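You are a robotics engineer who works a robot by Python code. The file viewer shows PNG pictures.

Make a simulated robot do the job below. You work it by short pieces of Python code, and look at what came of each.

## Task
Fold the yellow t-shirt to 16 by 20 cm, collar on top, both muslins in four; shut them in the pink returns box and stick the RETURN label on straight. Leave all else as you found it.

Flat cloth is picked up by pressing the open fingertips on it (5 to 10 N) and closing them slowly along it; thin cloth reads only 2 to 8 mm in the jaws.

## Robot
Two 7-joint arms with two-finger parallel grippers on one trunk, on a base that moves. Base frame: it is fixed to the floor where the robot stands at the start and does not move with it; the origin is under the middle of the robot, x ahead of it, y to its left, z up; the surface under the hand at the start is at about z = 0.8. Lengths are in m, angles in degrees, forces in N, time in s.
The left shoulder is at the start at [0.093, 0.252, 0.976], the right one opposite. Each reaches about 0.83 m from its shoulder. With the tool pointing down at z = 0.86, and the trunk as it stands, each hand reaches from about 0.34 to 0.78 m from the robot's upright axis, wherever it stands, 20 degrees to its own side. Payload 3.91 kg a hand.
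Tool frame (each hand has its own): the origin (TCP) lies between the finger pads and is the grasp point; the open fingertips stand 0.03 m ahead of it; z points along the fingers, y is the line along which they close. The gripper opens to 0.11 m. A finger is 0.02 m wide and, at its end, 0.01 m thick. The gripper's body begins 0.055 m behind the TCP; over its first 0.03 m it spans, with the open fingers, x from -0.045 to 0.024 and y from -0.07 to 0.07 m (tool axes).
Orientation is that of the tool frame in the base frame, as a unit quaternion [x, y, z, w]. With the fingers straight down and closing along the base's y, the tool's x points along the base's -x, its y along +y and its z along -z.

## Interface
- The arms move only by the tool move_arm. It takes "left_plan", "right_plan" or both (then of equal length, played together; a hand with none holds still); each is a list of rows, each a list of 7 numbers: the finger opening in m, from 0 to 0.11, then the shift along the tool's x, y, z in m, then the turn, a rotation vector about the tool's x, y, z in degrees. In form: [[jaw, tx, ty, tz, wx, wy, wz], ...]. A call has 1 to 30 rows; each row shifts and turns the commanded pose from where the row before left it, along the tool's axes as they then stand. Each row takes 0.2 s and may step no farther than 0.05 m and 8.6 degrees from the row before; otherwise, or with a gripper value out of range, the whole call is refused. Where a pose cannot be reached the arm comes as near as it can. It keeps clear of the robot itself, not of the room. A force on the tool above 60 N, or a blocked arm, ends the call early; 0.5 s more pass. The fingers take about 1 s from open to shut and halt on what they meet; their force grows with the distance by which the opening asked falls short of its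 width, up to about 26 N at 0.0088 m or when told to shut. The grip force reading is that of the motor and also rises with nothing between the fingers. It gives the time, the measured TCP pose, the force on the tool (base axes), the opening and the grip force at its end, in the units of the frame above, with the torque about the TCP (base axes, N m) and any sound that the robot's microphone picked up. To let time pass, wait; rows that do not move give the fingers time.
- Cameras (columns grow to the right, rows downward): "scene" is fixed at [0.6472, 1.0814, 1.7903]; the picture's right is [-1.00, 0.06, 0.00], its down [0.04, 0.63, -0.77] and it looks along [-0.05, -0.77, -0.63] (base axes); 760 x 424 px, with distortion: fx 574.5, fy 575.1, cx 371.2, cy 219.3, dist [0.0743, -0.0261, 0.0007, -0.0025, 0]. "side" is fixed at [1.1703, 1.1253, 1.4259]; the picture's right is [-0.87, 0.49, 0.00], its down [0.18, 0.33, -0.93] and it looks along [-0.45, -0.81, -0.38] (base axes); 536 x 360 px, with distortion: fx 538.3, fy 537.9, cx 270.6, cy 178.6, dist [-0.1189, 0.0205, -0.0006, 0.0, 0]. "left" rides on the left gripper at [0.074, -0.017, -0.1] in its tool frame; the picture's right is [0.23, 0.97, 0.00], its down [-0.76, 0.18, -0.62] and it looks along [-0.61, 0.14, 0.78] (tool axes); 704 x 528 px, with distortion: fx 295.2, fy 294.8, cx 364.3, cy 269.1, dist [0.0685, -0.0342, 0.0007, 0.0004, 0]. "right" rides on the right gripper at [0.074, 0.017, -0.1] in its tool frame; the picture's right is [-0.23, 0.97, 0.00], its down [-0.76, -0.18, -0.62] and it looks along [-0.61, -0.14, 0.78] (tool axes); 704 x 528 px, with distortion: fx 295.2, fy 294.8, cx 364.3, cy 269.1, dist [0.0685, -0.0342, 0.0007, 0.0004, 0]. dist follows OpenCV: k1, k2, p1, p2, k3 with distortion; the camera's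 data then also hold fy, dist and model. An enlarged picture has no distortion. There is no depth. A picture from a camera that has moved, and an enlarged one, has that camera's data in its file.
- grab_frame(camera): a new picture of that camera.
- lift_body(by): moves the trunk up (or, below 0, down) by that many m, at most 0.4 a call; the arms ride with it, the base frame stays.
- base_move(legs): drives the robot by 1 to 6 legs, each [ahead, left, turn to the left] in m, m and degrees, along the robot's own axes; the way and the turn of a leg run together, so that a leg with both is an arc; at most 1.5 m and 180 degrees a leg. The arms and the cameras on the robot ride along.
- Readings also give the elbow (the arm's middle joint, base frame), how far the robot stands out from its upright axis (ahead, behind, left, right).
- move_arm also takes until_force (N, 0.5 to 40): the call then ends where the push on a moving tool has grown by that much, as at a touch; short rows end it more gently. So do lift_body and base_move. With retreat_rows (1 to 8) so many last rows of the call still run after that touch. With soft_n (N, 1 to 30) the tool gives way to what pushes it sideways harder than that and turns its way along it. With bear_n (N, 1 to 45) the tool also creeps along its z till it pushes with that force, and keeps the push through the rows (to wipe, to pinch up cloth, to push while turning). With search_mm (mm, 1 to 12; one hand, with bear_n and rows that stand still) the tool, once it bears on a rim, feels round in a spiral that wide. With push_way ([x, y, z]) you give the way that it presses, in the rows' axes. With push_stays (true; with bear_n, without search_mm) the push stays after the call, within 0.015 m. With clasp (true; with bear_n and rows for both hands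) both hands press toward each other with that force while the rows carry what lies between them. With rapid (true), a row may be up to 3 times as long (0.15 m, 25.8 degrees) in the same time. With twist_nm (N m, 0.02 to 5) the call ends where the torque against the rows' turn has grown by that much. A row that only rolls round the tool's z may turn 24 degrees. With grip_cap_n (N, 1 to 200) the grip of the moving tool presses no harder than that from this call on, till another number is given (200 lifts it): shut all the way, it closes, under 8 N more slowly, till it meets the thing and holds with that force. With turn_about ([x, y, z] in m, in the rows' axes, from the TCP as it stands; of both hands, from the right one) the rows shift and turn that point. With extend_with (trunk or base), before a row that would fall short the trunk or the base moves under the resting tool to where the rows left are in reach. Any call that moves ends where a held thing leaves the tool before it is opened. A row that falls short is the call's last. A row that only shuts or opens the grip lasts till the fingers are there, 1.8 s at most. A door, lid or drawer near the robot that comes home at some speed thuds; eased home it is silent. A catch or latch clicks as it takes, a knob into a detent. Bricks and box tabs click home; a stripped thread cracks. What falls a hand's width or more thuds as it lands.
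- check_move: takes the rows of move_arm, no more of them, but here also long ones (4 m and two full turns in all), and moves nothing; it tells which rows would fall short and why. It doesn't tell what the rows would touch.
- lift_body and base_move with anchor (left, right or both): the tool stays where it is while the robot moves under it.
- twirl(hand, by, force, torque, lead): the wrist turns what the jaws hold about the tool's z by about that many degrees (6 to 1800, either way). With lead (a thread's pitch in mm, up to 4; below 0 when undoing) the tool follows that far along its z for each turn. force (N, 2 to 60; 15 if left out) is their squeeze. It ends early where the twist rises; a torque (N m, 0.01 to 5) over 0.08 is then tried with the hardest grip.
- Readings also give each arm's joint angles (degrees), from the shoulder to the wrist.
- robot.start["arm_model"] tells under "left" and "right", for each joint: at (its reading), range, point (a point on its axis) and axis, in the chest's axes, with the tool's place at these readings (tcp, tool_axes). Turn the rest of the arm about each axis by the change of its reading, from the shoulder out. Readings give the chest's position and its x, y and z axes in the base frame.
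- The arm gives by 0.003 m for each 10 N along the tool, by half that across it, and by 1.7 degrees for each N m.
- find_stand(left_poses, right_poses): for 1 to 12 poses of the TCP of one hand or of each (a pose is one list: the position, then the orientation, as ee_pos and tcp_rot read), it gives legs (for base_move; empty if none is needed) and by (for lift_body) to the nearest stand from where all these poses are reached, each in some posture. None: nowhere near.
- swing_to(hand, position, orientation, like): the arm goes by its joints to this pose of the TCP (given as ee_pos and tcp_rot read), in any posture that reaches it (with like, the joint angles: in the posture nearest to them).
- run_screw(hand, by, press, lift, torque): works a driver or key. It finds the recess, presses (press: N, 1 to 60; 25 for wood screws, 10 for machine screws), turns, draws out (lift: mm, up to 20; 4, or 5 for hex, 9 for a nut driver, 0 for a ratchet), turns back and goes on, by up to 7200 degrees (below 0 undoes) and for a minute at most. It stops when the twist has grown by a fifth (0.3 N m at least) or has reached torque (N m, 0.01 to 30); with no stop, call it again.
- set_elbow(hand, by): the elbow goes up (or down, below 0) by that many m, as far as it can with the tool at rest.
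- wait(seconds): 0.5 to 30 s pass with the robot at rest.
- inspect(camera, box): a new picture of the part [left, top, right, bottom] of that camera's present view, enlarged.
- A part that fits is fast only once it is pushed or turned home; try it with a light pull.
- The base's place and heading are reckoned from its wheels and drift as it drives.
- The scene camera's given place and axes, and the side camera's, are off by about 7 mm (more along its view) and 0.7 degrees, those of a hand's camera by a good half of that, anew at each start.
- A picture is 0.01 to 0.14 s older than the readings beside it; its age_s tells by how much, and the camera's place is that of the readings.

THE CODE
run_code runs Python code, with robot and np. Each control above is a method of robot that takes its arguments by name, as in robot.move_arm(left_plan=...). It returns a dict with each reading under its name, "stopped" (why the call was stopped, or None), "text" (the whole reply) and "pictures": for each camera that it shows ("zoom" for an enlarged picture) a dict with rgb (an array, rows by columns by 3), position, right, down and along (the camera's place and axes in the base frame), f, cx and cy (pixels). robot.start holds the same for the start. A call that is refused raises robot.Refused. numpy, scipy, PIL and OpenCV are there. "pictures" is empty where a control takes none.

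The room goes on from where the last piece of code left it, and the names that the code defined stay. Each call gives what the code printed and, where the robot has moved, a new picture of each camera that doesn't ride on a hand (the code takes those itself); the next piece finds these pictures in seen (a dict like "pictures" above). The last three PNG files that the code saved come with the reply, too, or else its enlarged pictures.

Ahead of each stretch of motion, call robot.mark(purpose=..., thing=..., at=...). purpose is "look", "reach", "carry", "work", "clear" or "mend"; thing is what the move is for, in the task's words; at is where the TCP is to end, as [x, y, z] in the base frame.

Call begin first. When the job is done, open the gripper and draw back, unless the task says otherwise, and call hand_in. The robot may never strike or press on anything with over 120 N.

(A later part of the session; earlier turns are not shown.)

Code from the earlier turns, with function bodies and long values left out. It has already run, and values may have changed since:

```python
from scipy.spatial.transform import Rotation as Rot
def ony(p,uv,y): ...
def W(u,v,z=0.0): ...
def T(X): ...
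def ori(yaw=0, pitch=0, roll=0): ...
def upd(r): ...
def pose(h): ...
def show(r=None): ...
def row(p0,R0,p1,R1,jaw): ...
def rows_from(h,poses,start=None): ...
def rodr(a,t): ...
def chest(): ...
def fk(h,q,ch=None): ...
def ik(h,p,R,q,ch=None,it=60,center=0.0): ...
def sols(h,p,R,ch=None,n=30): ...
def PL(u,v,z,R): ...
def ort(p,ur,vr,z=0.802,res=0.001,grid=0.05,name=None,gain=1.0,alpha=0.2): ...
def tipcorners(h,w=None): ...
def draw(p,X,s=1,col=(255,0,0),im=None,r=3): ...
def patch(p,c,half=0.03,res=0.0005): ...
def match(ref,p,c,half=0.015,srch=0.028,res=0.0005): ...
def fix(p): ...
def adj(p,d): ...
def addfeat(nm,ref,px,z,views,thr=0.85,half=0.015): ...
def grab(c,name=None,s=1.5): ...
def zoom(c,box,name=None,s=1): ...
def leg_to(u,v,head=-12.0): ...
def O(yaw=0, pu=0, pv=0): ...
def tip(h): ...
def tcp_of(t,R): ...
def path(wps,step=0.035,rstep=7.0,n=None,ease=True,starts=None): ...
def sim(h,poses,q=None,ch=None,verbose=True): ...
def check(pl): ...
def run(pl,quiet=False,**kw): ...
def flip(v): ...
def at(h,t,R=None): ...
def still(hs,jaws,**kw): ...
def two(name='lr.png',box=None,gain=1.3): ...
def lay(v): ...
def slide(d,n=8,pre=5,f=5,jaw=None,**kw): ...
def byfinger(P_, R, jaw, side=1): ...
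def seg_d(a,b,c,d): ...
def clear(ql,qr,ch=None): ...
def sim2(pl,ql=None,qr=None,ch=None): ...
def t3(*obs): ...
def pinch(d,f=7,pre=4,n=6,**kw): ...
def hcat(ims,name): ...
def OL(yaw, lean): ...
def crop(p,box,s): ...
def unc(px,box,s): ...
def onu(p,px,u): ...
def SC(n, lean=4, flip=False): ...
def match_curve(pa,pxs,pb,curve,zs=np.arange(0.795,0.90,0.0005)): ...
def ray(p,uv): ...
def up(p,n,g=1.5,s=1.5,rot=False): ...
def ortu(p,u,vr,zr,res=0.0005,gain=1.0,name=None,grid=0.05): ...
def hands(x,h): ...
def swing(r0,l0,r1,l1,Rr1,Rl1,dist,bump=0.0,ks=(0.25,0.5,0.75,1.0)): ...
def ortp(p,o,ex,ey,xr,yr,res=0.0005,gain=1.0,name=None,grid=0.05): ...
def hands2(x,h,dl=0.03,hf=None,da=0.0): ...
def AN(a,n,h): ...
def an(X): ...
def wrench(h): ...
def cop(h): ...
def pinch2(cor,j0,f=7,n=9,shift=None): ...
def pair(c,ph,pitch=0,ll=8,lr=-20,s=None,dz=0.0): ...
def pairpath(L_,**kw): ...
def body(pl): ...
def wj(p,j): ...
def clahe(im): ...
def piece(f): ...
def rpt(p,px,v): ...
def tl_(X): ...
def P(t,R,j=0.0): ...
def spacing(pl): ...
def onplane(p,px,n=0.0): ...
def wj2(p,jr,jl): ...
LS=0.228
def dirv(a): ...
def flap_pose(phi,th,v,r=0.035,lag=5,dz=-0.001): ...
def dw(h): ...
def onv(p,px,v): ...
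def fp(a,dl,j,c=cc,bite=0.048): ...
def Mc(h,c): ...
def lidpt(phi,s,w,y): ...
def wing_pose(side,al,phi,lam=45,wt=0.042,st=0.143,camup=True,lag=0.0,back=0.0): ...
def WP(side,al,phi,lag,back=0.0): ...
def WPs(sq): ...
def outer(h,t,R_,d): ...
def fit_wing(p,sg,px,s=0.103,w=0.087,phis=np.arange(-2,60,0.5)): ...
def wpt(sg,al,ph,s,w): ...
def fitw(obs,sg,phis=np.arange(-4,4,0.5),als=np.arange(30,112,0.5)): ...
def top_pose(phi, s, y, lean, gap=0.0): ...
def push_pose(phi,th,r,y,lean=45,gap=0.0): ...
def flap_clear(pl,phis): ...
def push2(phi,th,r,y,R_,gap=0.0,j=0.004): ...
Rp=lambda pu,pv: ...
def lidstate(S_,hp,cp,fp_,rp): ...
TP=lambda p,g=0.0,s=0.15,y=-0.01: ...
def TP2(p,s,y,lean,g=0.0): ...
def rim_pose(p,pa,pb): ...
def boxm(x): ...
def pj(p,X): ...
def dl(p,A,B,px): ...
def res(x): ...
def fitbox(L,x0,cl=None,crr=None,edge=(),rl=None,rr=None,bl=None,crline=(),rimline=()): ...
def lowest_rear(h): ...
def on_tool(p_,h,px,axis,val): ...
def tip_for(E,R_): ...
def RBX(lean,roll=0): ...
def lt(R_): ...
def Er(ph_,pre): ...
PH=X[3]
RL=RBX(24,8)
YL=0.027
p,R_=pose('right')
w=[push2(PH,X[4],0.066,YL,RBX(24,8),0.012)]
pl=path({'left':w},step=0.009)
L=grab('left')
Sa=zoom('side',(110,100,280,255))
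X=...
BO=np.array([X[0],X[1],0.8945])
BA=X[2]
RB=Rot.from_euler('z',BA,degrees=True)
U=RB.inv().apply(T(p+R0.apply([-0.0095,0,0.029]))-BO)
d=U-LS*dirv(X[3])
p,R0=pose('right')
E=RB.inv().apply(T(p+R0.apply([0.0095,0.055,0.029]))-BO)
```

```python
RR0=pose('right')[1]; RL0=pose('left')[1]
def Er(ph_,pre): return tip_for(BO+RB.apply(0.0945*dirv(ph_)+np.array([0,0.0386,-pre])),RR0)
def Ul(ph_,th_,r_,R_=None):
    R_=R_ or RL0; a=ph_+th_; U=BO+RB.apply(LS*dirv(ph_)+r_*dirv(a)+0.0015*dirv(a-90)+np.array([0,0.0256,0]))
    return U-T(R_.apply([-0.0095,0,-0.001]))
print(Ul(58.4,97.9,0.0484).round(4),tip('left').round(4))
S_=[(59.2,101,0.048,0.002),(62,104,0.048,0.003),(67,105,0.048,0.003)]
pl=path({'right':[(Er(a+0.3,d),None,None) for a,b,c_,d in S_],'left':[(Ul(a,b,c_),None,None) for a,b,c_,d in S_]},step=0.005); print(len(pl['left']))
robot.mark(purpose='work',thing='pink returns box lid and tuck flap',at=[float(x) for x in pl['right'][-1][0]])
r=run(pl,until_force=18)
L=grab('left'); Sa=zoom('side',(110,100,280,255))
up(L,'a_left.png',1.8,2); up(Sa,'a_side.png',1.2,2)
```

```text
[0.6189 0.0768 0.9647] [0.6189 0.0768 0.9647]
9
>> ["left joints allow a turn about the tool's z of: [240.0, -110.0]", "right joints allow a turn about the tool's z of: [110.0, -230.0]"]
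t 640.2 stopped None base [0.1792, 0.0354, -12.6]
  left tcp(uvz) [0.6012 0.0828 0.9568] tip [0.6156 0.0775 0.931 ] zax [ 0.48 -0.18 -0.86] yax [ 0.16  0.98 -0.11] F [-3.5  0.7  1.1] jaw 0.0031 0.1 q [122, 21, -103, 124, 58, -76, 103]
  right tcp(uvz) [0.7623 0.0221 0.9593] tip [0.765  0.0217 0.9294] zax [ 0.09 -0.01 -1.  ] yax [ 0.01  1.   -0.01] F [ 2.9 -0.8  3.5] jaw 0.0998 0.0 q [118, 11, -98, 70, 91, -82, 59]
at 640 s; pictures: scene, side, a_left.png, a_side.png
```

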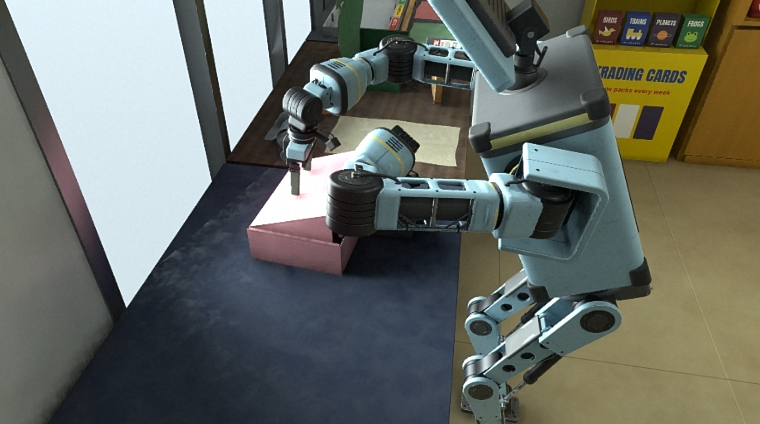

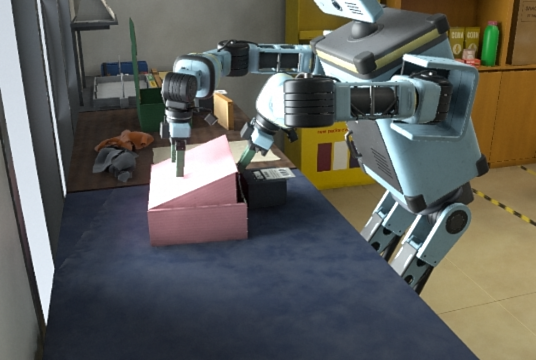

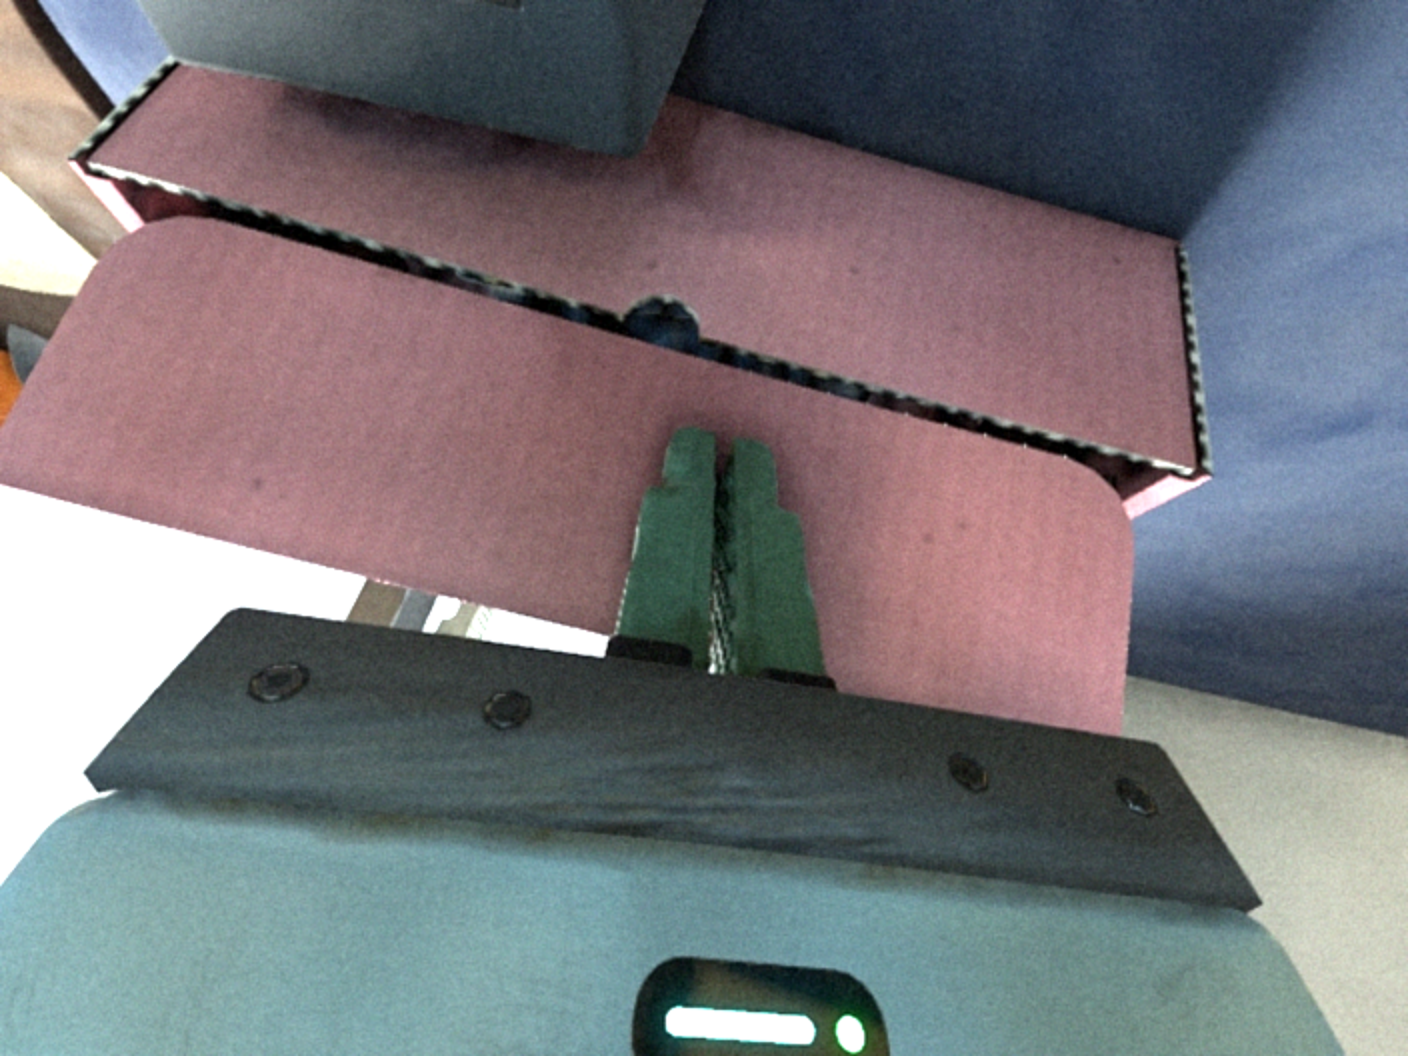

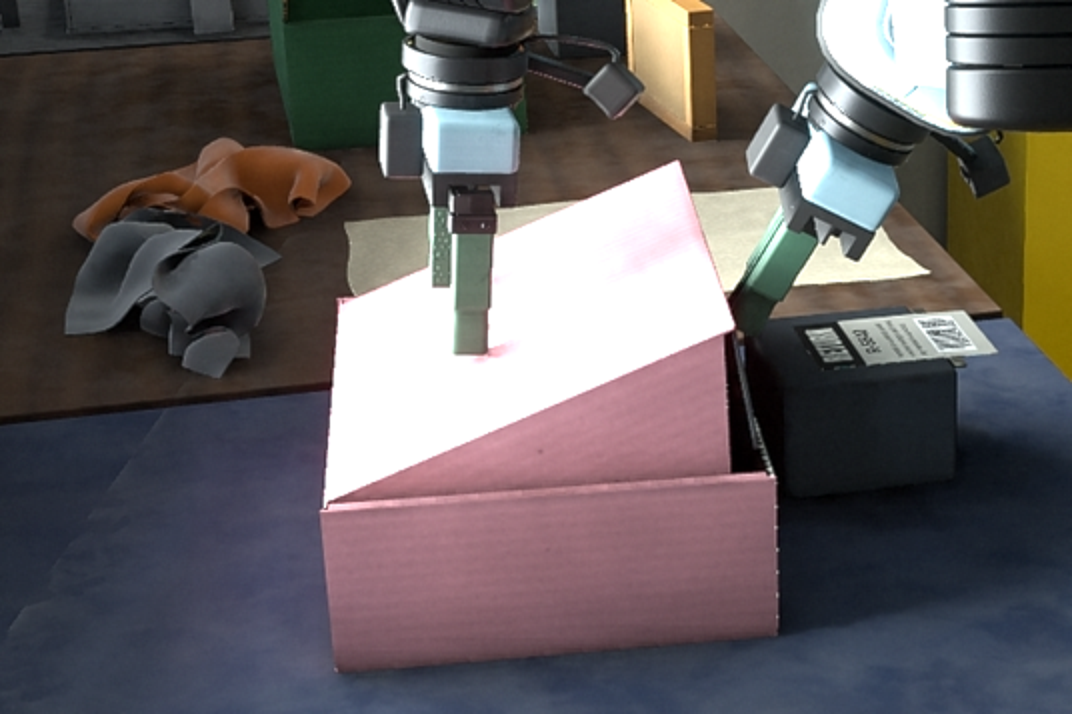

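```python
lidstate(Sa,(322,511),(734,328),(760,450),(775,476))
X=fitbox(L,[0.843,0.03,-5,68,98,0.08],edge=((220,221),(640,340),(1050,453)),rl=(1213,475),rr=(68,160),bl=(1183,243),crline=((0,483),(300,562),(600,633)))
BO=np.array([X[0],X[1],0.8945]); BA=X[2]; RB=Rot.from_euler('z',BA,degrees=True)
p,R0=pose('left'); U=RB.inv().apply(T(p+R0.apply([-0.0095,0,0.029]))-BO); d=U-LS*dirv(X[3]); print('U',U.round(4),'r %.4f a %.1f'%(np.hypot(d[0],d[2]),np.degrees(np.arctan2(-d[0],d[2]))))
p,R0=pose('right'); E=RB.inv().apply(T(p+R0.apply([0.0095,0.055,0.029]))-BO); print('right E',E.round(4),'s %.4f phi %.1f'%(np.hypot(E[0],E[2]),np.degrees(np.arctan2(-E[0],E[2]))))
Z=zoom('side',(215,165,255,215)); up(Z,'a_z.png',2.0,2)
```

```text
hinge [0.8551 0.19   0.8965] crease [0.6385 0.19   0.9716] flap end [0.6249 0.186  0.8987] rim [0.6199 0.198  0.8881] phi 70.9 theta 98.5
hinge u,v, yaw, phi, theta, fl [ 8.419000e-01  3.030000e-02 -5.559200e+00  6.911730e+01  1.005627e+02
  8.000000e-02] [ 0.3 -0.4  0.1 -0.3  0.9 -0.6 -1.6 -0.5  0.9 -0.7  1.3 -0.4  0. ]
U [-0.2221  0.0253  0.0421] r 0.0402 a 167.0
right E [-0.09    0.038   0.0345] s 0.0964 phi 69.0
at 640 s; pictures: a_z.png
```

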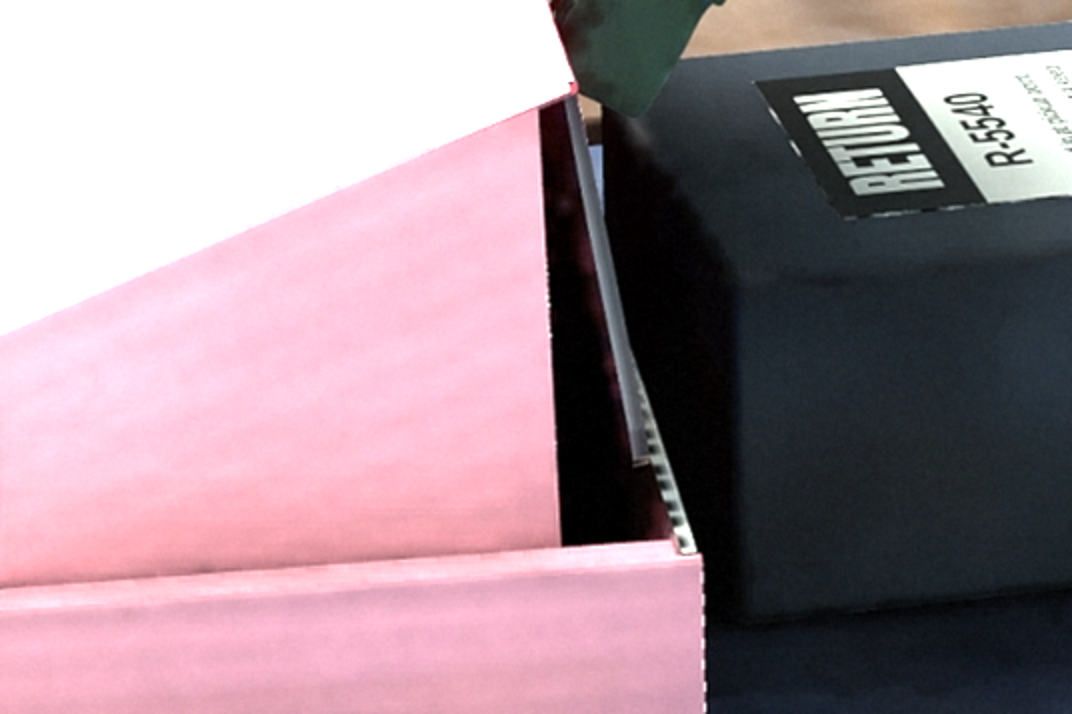

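```python
tl=tip('left'); tr=tip('right')
pl=path({'right':[(tr+RB.apply([-0.0025,0,0.0005]),None,None)],'left':[(tl+RB.apply([0.003,0,0.001]),None,None)]},n=3)
robot.mark(purpose='work',thing='pink returns box tuck flap',at=[float(x) for x in pl['left'][-1][0]])
r=run(pl)
L=grab('left'); up(L,'a_left.png',1.8,2)
Z=zoom('side',(215,165,255,215)); up(Z,'a_z.png',2.0,2)
```

```text
>> ["left joints allow a turn about the tool's z of: [240.0, -110.0]", "right joints allow a turn about the tool's z of: [110.0, -230.0]"]
t 641.2 stopped None base [0.1792, 0.0354, -12.6]
  left tcp(uvz) [0.6031 0.0821 0.9576] tip [0.6174 0.0769 0.9317] zax [ 0.48 -0.17 -0.86] yax [ 0.15  0.98 -0.11] F [-3.9  0.7  1.3] jaw 0.0031 0.0 q [122, 21, -103, 124, 58, -76, 102]
  right tcp(uvz) [0.7604 0.0224 0.9595] tip [0.7632 0.0221 0.9296] zax [ 0.09 -0.01 -1.  ] yax [ 0.01  1.   -0.01] F [ 3.7 -1.4  2.9] jaw 0.0998 0.0 q [119, 12, -98, 71, 91, -83, 60]
at 641 s; pictures: scene, side, a_left.png, a_z.png
```

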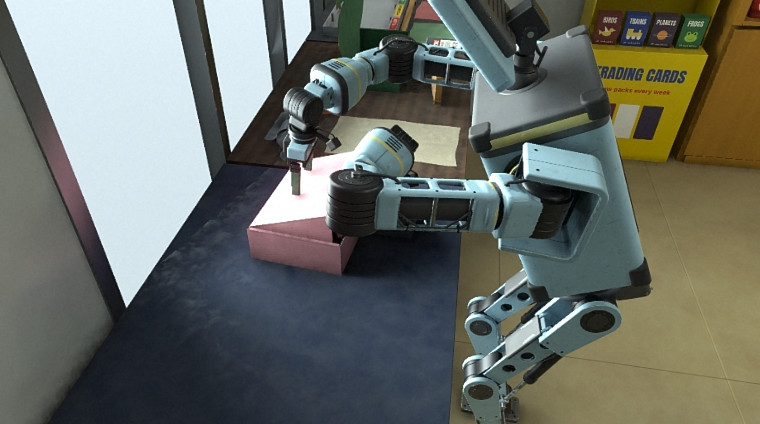

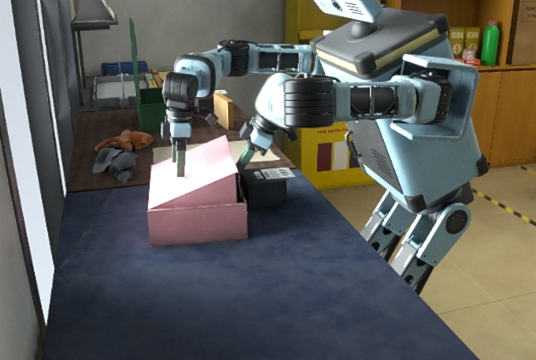

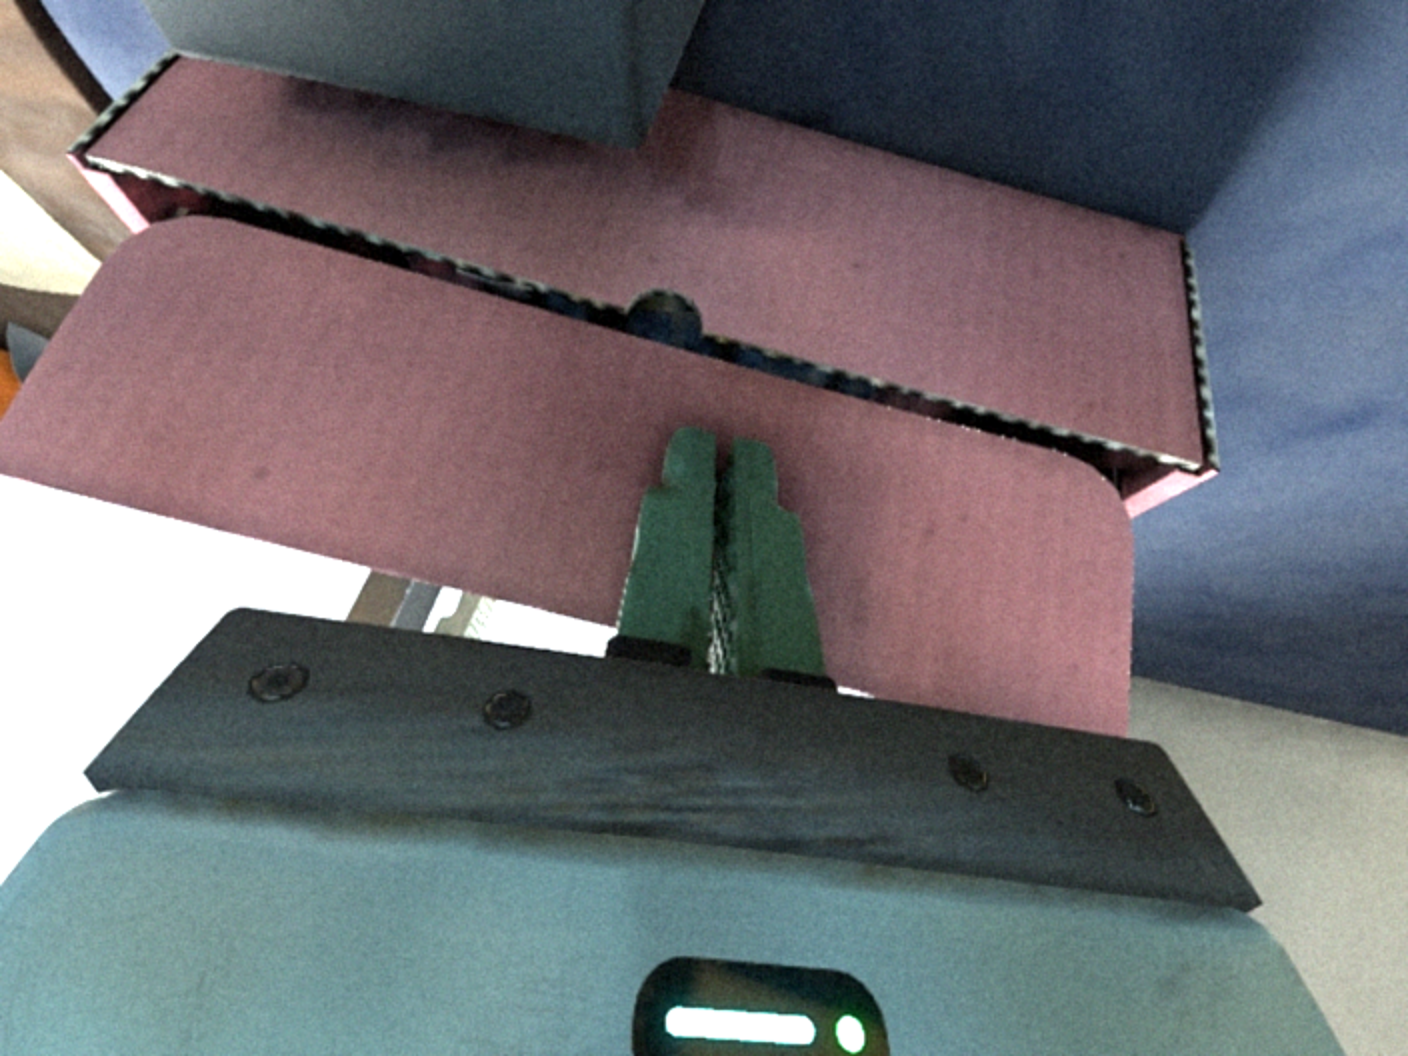

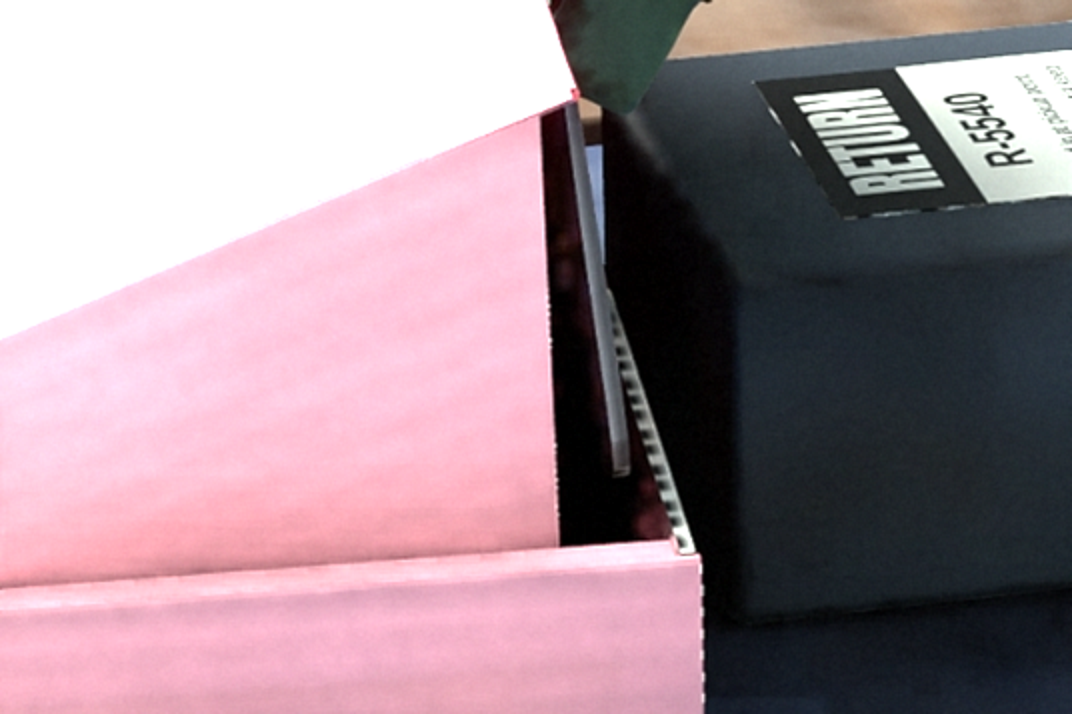

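```python
tl=tip('left'); tr=tip('right')
dr=RB.apply(0.0975*(dirv(75.5)-dirv(69.3))+np.array([-0.001,0,-0.002]))
pl=path({'right':[(tr+0.3*dr+np.array([0,0,-0.0012]),None,None),(tr+dr,None,None)],'left':[(tl+RB.apply([0.0,0,-0.005]),None,None),(tl+RB.apply([-0.002,0,-0.021]),None,None)]},step=0.005)
print(len(pl['left']))
robot.mark(purpose='work',thing='pink returns box lid and tuck flap',at=[float(x) for x in pl['right'][-1][0]])
r=run(pl,until_force=16)
L=grab('left'); up(L,'a_left.png',1.8,2)
Z=zoom('side',(215,165,255,215)); up(Z,'a_z.png',2.0,2)
Sa=zoom('side',(110,100,280,255)); up(Sa,'a_side.png',1.2,2)
```

```text
6
>> ["left joints allow a turn about the tool's z of: [220.0, -120.0]", "right joints allow a turn about the tool's z of: [110.0, -230.0]"]
t 642.9 stopped None base [0.1792, 0.0354, -12.6]
  left tcp(uvz) [0.6014 0.082  0.9357] tip [0.6156 0.0768 0.9098] zax [ 0.47 -0.17 -0.86] yax [ 0.16  0.98 -0.11] F [-5.   0.7  0.2] jaw 0.0031 0.1 q [120, 21, -106, 124, 55, -74, 104]
  right tcp(uvz) [0.7563 0.0225 0.9484] tip [0.7592 0.0223 0.9185] zax [ 0.09 -0.01 -1.  ] yax [ 0.02  1.   -0.01] F [4.4 0.2 4.9] jaw 0.1001 0.8 q [118, 12, -98, 72, 90, -81, 61]
at 643 s; pictures: scene, side, a_left.png, a_z.png, a_side.png
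```

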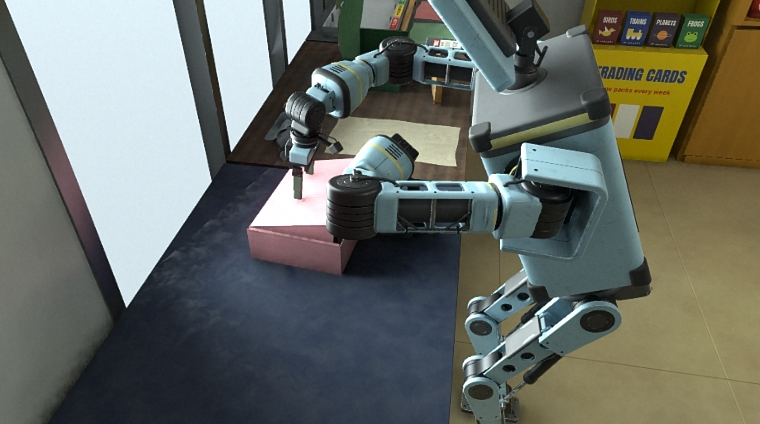

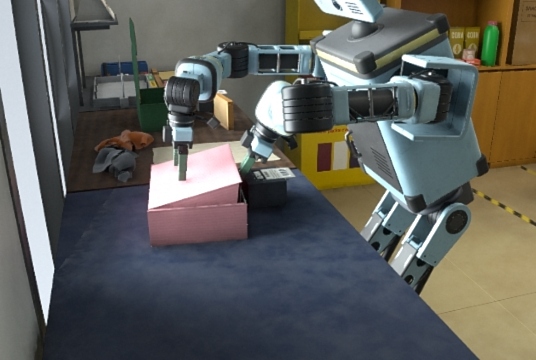

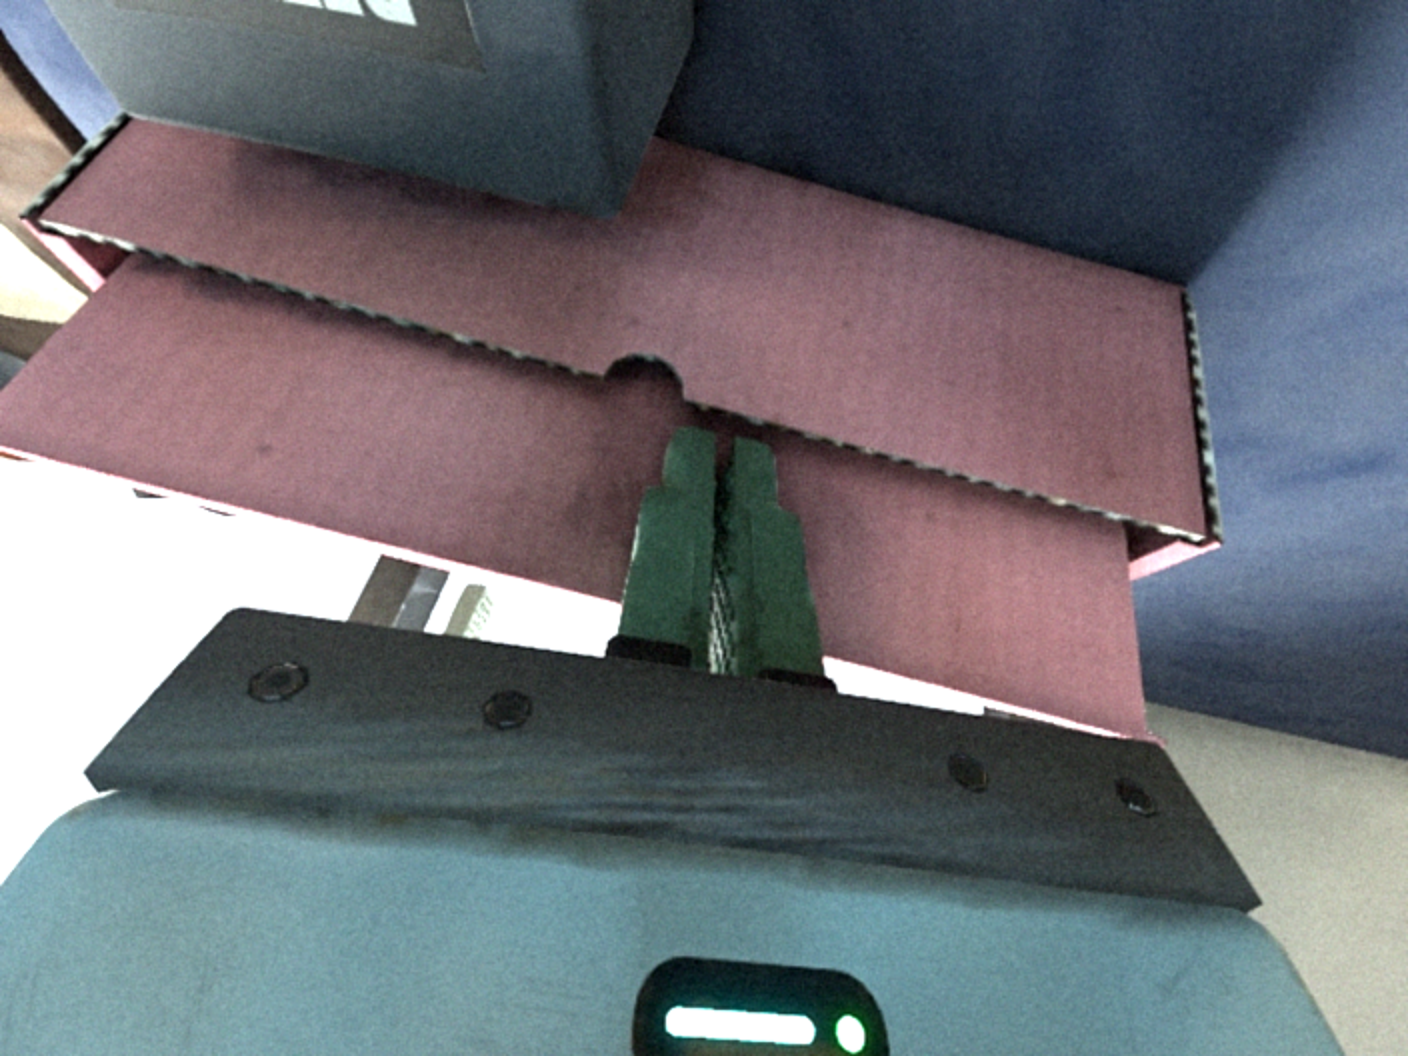

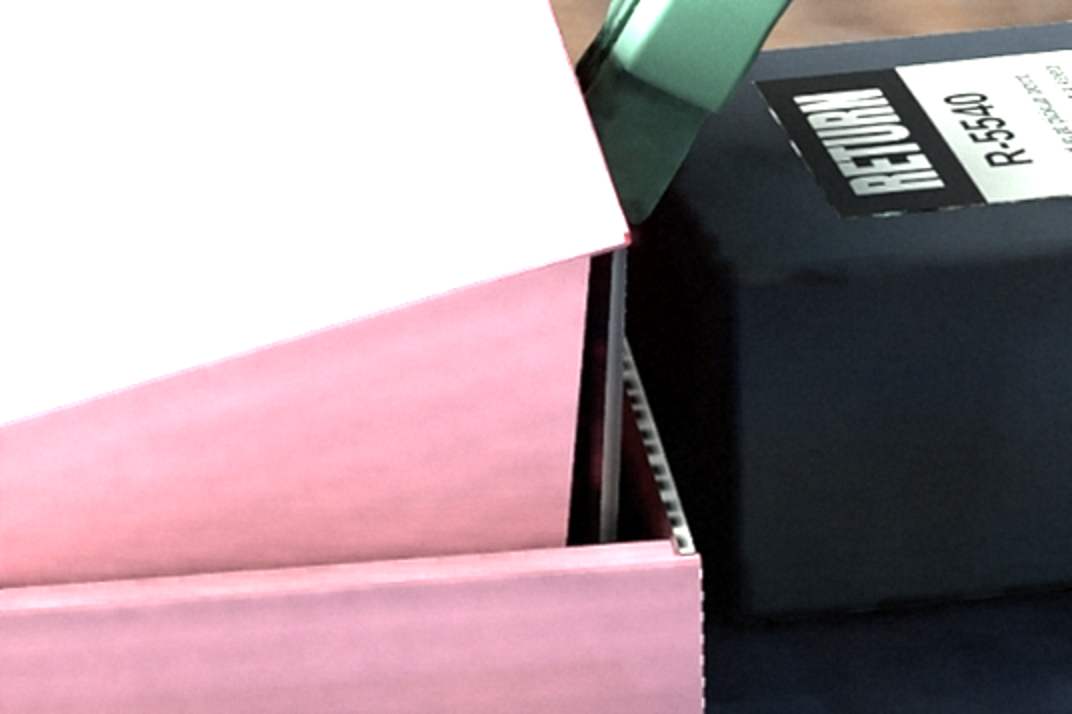

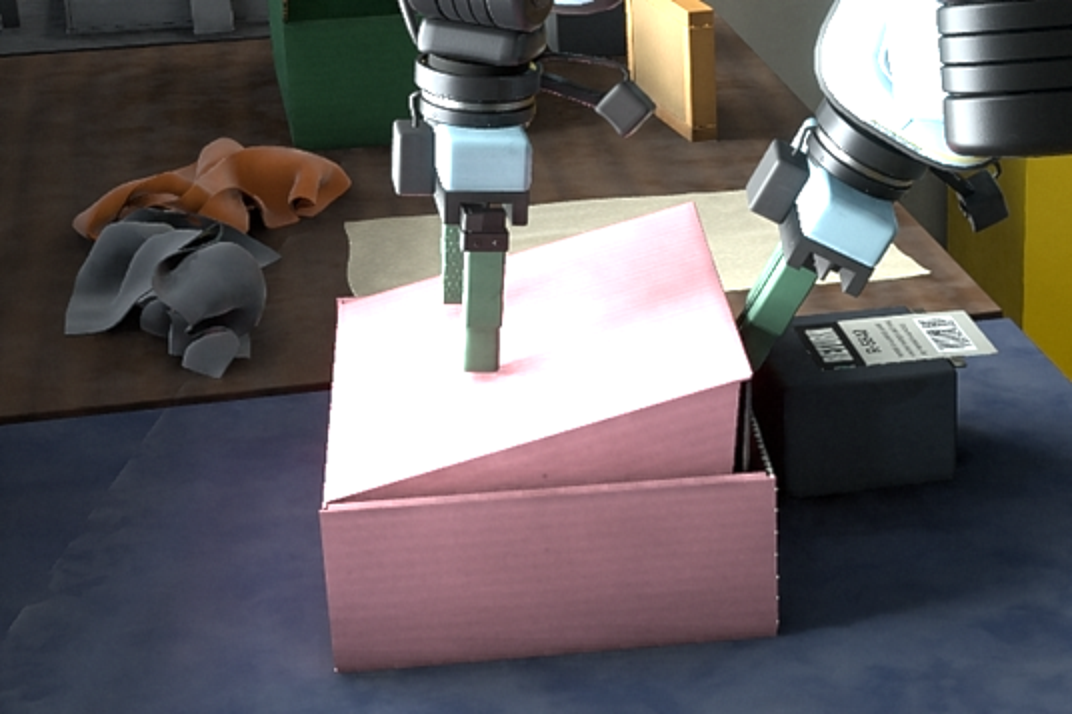

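```python
show()
Z=zoom('side',(235,155,305,215)); up(Z,'a_z.png',1.5,2)
Rr=grab('right'); up(Rr,'a_right.png',1.0,1)
Sc=grab('scene'); Z2=zoom('scene',(330,170,450,260)); up(Z2,'a_z2.png',1.5,1)
```

```text
t 642.9 stopped None base [0.1792, 0.0354, -12.6]
  left tcp(uvz) [0.6014 0.082  0.9357] tip [0.6156 0.0768 0.9098] zax [ 0.47 -0.17 -0.86] yax [ 0.16  0.98 -0.11] F [-5.   0.7  0.2] jaw 0.0031 0.1 q [120, 21, -106, 124, 55, -74, 104]
  right tcp(uvz) [0.7563 0.0225 0.9484] tip [0.7592 0.0223 0.9185] zax [ 0.09 -0.01 -1.  ] yax [ 0.02  1.   -0.01] F [4.4 0.2 4.9] jaw 0.1001 0.8 q [118, 12, -98, 72, 90, -81, 61]
at 643 s; pictures: a_z.png, a_right.png, a_z2.png
```

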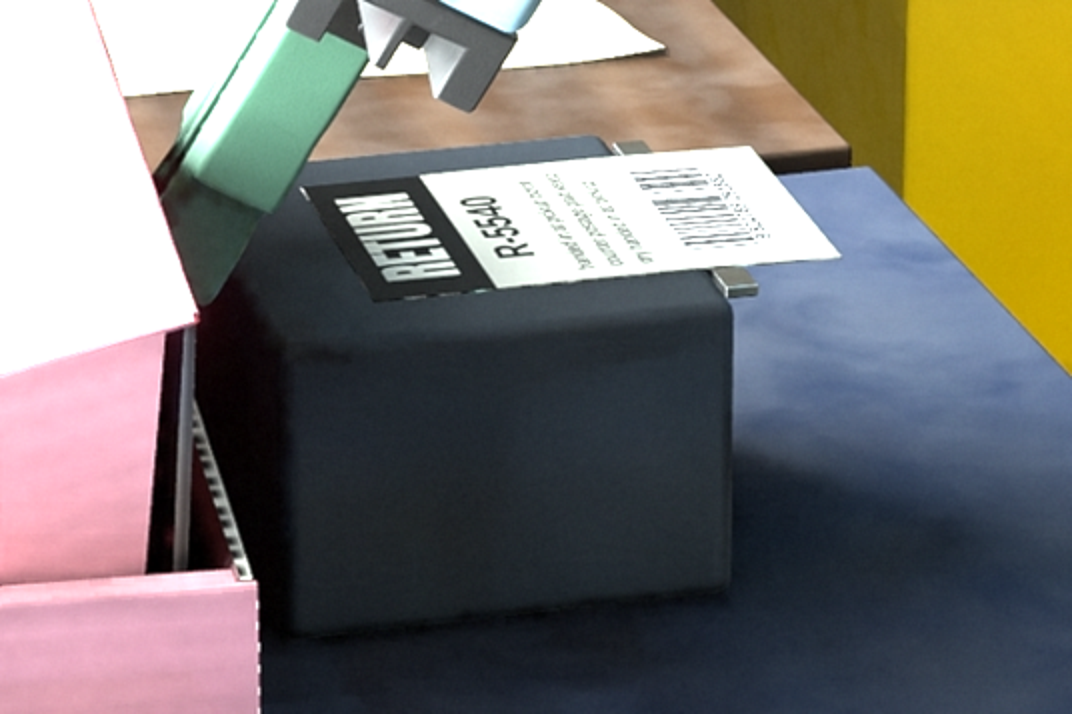

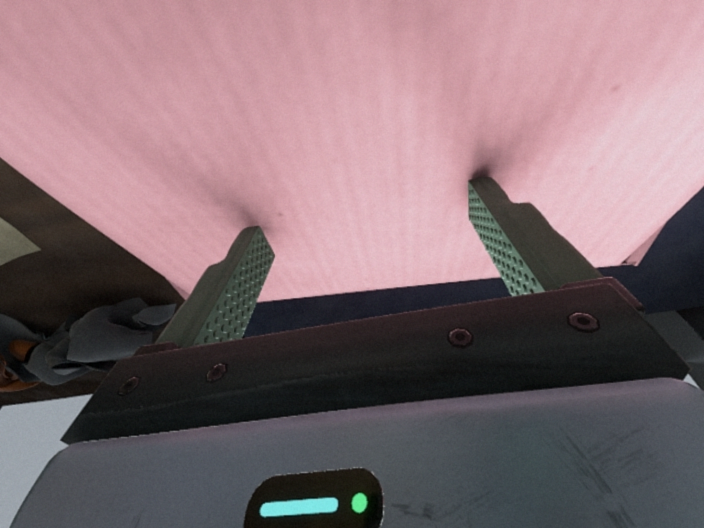

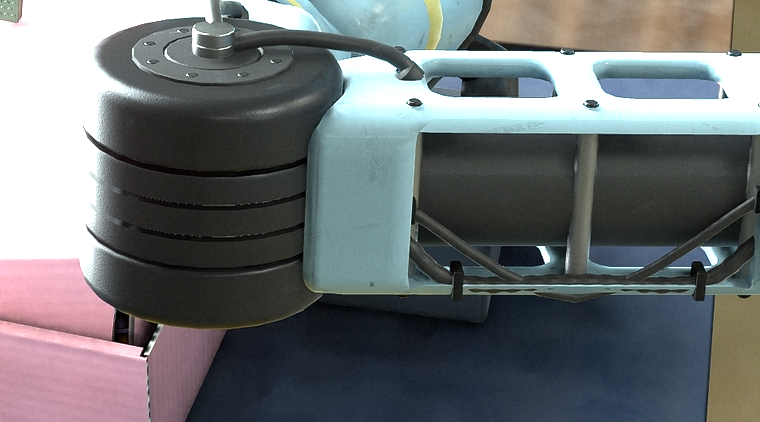

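```python
tl=tip('left'); tr=tip('right')
def dR(ph_,du): return tr+RB.apply(0.0976*(dirv(ph_)-dirv(76.05))+np.array([du,0,0]))
wr=[(dR(76.3,0.002),None,None),(dR(82,0.003),None,None),(dR(87.5,0.003),None,None),(dR(89.5,0.003),None,None)]
wl=[(tl+RB.apply([-0.011,0,0.002]),None,None),(tl+RB.apply([-0.016,0,0.018]),RBX(33,6),None),(tl+RB.apply([0.002,0,0.024]),RBX(36,4),None),((0.640,0.066,0.922),RBX(38,2),None)]
pl=path({'right':wr,'left':wl},step=0.007); print(len(pl['left'])); A,B=sim2(pl); c=check(pl)
robot.mark(purpose='work',thing='pink returns box lid',at=[float(x) for x in pl['right'][-1][0]])
if 'every row' in c['text']: r=run(pl,until_force=16)
L=grab('left'); up(L,'a_left.png',1.2,2)
Sa=zoom('side',(110,100,280,255)); up(Sa,'a_side.png',1.2,2)
```

```text
13
left maxerr 0.0000 at 4 min margin 16 at 4 qmin [ 111.   17. -102.  121.   45.  -89.  101.] qmax [116.  22. -97. 128.  53. -78. 103.] elbow zmin 1.13
right maxerr 0.0000 at 8 min margin 31 at 12 qmin [111.  12. -96.  72.  82. -84.  60.] qmax [116.  12. -91.  72.  88. -83.  61.] elbow zmin 1.13
clear min 0.038 at 12 of 13
every row is in reach
>> ["left joints allow a turn about the tool's z of: [180.0, -140.0]", "right joints allow a turn about the tool's z of: [110.0, -230.0]"]
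t 646.4 stopped None base [0.1792, 0.0354, -12.6]
  left tcp(uvz) [0.6236 0.0689 0.9471] tip [0.6419 0.0658 0.9235] zax [ 0.61 -0.1  -0.79] yax [ 0.12  0.99 -0.04] F [0.8 0.2 0.9] jaw 0.0031 0.0 q [121, 15, -107, 121, 49, -81, 108]
  right tcp(uvz) [0.754  0.023  0.9256] tip [0.7565 0.0229 0.8957] zax [ 0.08 -0.   -1.  ] yax [ 0.  1. -0.] F [-1.4 -0.4  5.1] jaw 0.1001 0.0 q [116, 12, -98, 72, 89, -80, 60]
at 646 s; pictures: scene, side, a_left.png, a_side.png
```

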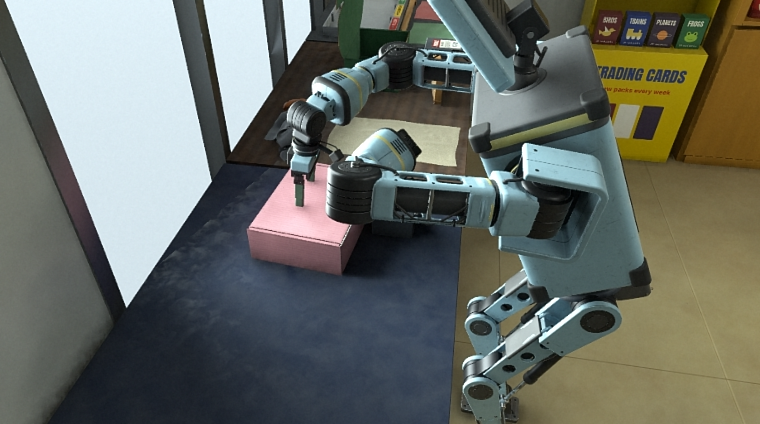

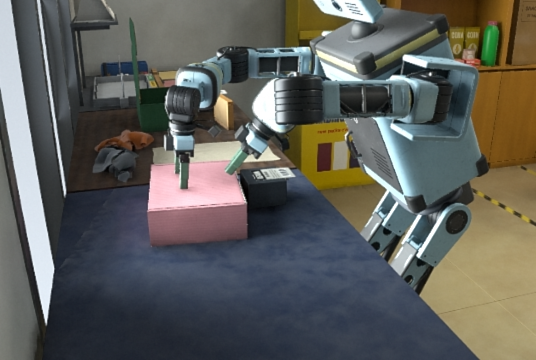

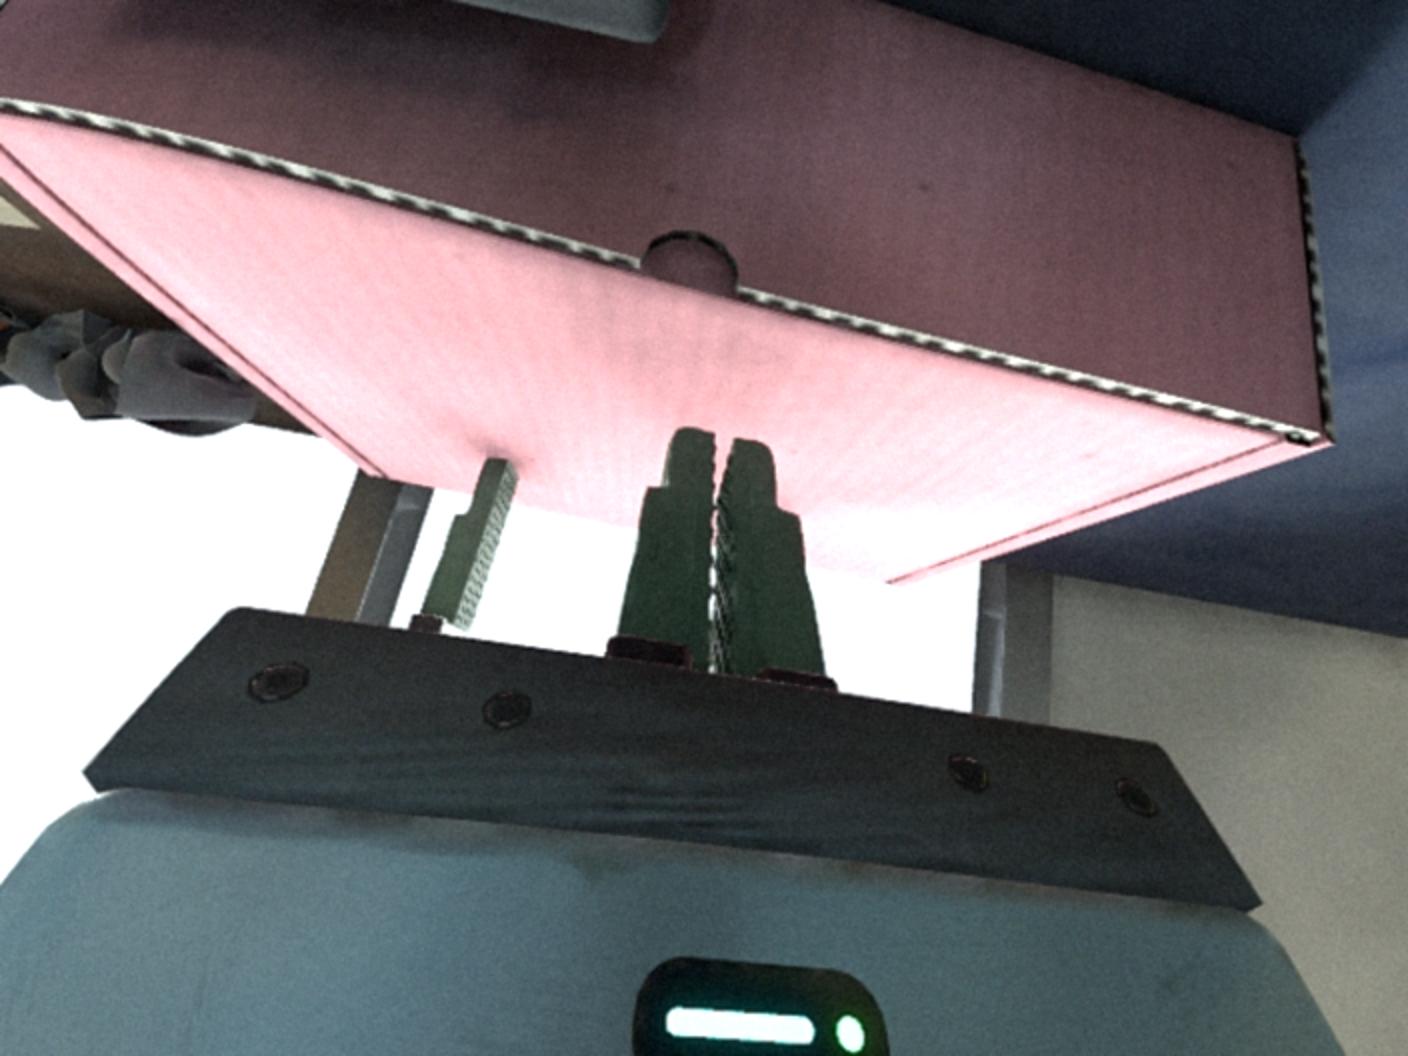

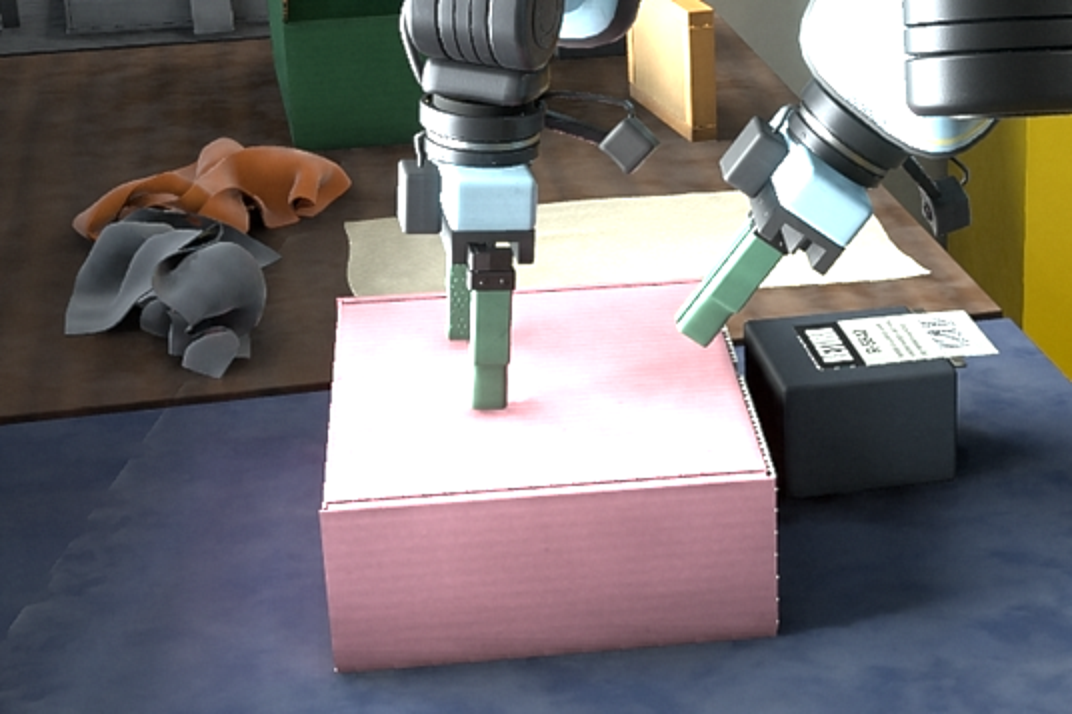

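```python
tl=tip('left'); tr=tip('right')
pl=path({'left':[((tl[0]-0.002,tl[1]-0.004,0.908),None,None),((tl[0]-0.002,tl[1]-0.004,0.8955),None,None)],
         'right':[(tr+np.array([0.0,0,0.008]),None,None),(tr+np.array([0.008,-0.004,0.02]),None,None)]},step=0.005)
print(len(pl['left']))
robot.mark(purpose='work',thing='pink returns box lid',at=[float(x) for x in pl['left'][-1][0]])
r=run(pl,until_force=9)
print(r['text'][:1500])
L=grab('left'); up(L,'a_left.png',1.2,2)
Z=zoom('side',(130,160,260,250)); up(Z,'a_z.png',0.9,2)
```

```text
8
>> ["left joints allow a turn about the tool's z of: [150.0, -140.0]", "right joints allow a turn about the tool's z of: [110.0, -230.0]"]
t 648.3 stopped None base [0.1792, 0.0354, -12.6]
  left tcp(uvz) [0.6214 0.0651 0.9195] tip [0.6399 0.0622 0.896 ] zax [ 0.61 -0.1  -0.78] yax [ 0.12  0.99 -0.03] F [1.  0.4 3.3] jaw 0.0031 0.0 q [118, 14, -110, 119, 45, -80, 110]
  right tcp(uvz) [0.7621 0.0189 0.9445] tip [0.7648 0.0185 0.9146] zax [ 0.09 -0.01 -1.  ] yax [ 0.01  1.   -0.01] F [ 0.  -0.2  0.3] jaw 0.1001 0.1 q [117, 12, -97, 70, 89, -82, 59]
time: 648.3
left_ee_pos: [0.6214, -0.0655, 0.9195]
left_tcp_rot: [0.148, 0.933, -0.068, 0.322]
left_force: [1.1, 0.2, 3.3]
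left_wrist_torque: [0.03, 0.13, -0.01]
left_gripper_width: 0.0031
left_grip_force: 0.0
left_joint angles: [118.5, 13.5, -109.6, 119.3, 45.0, -80.5, 110.0]
left_elbow: [0.6239, 0.2469, 1.166]
right_ee_pos: [0.7494, -0.14, 0.9445]
right_tcp_rot: [0.107, 0.993, -0.011, 0.043]
right_force: [0.0, -0.2, 0.3]
right_wrist_torque: [0.0, -0.01, -0.01]
right_gripper_width: 0.1001
right_grip_force: 0.1
right_joint angles: [116.8, 11.8, -97.3, 70.3, 89.3, -82.1, 58.7]
right_elbow: [0.4989, -0.3329, 1.163]
left joints allow a turn about the tool's z of: [150.0, -140.0]
right joints allow a turn about the tool's z of: [110.0, -230.0]
trunk travel left (down, up): [-0.417, 0.097]
robot x, y, heading: [0.1792, 0.0354, -12.6]
stands out: [0.64, 0.28, 0.37, 0.36]
chest position: [0.219, 0.0256, 1.1642]
chest axes: [[0.8861, -0.1926, -0.4216], [0.2124, 0.9772, 0.0], [0.412, -0.0896, 0.9068]]
at 648 s; pictures: scene, side, a_left.png, a_z.png
```

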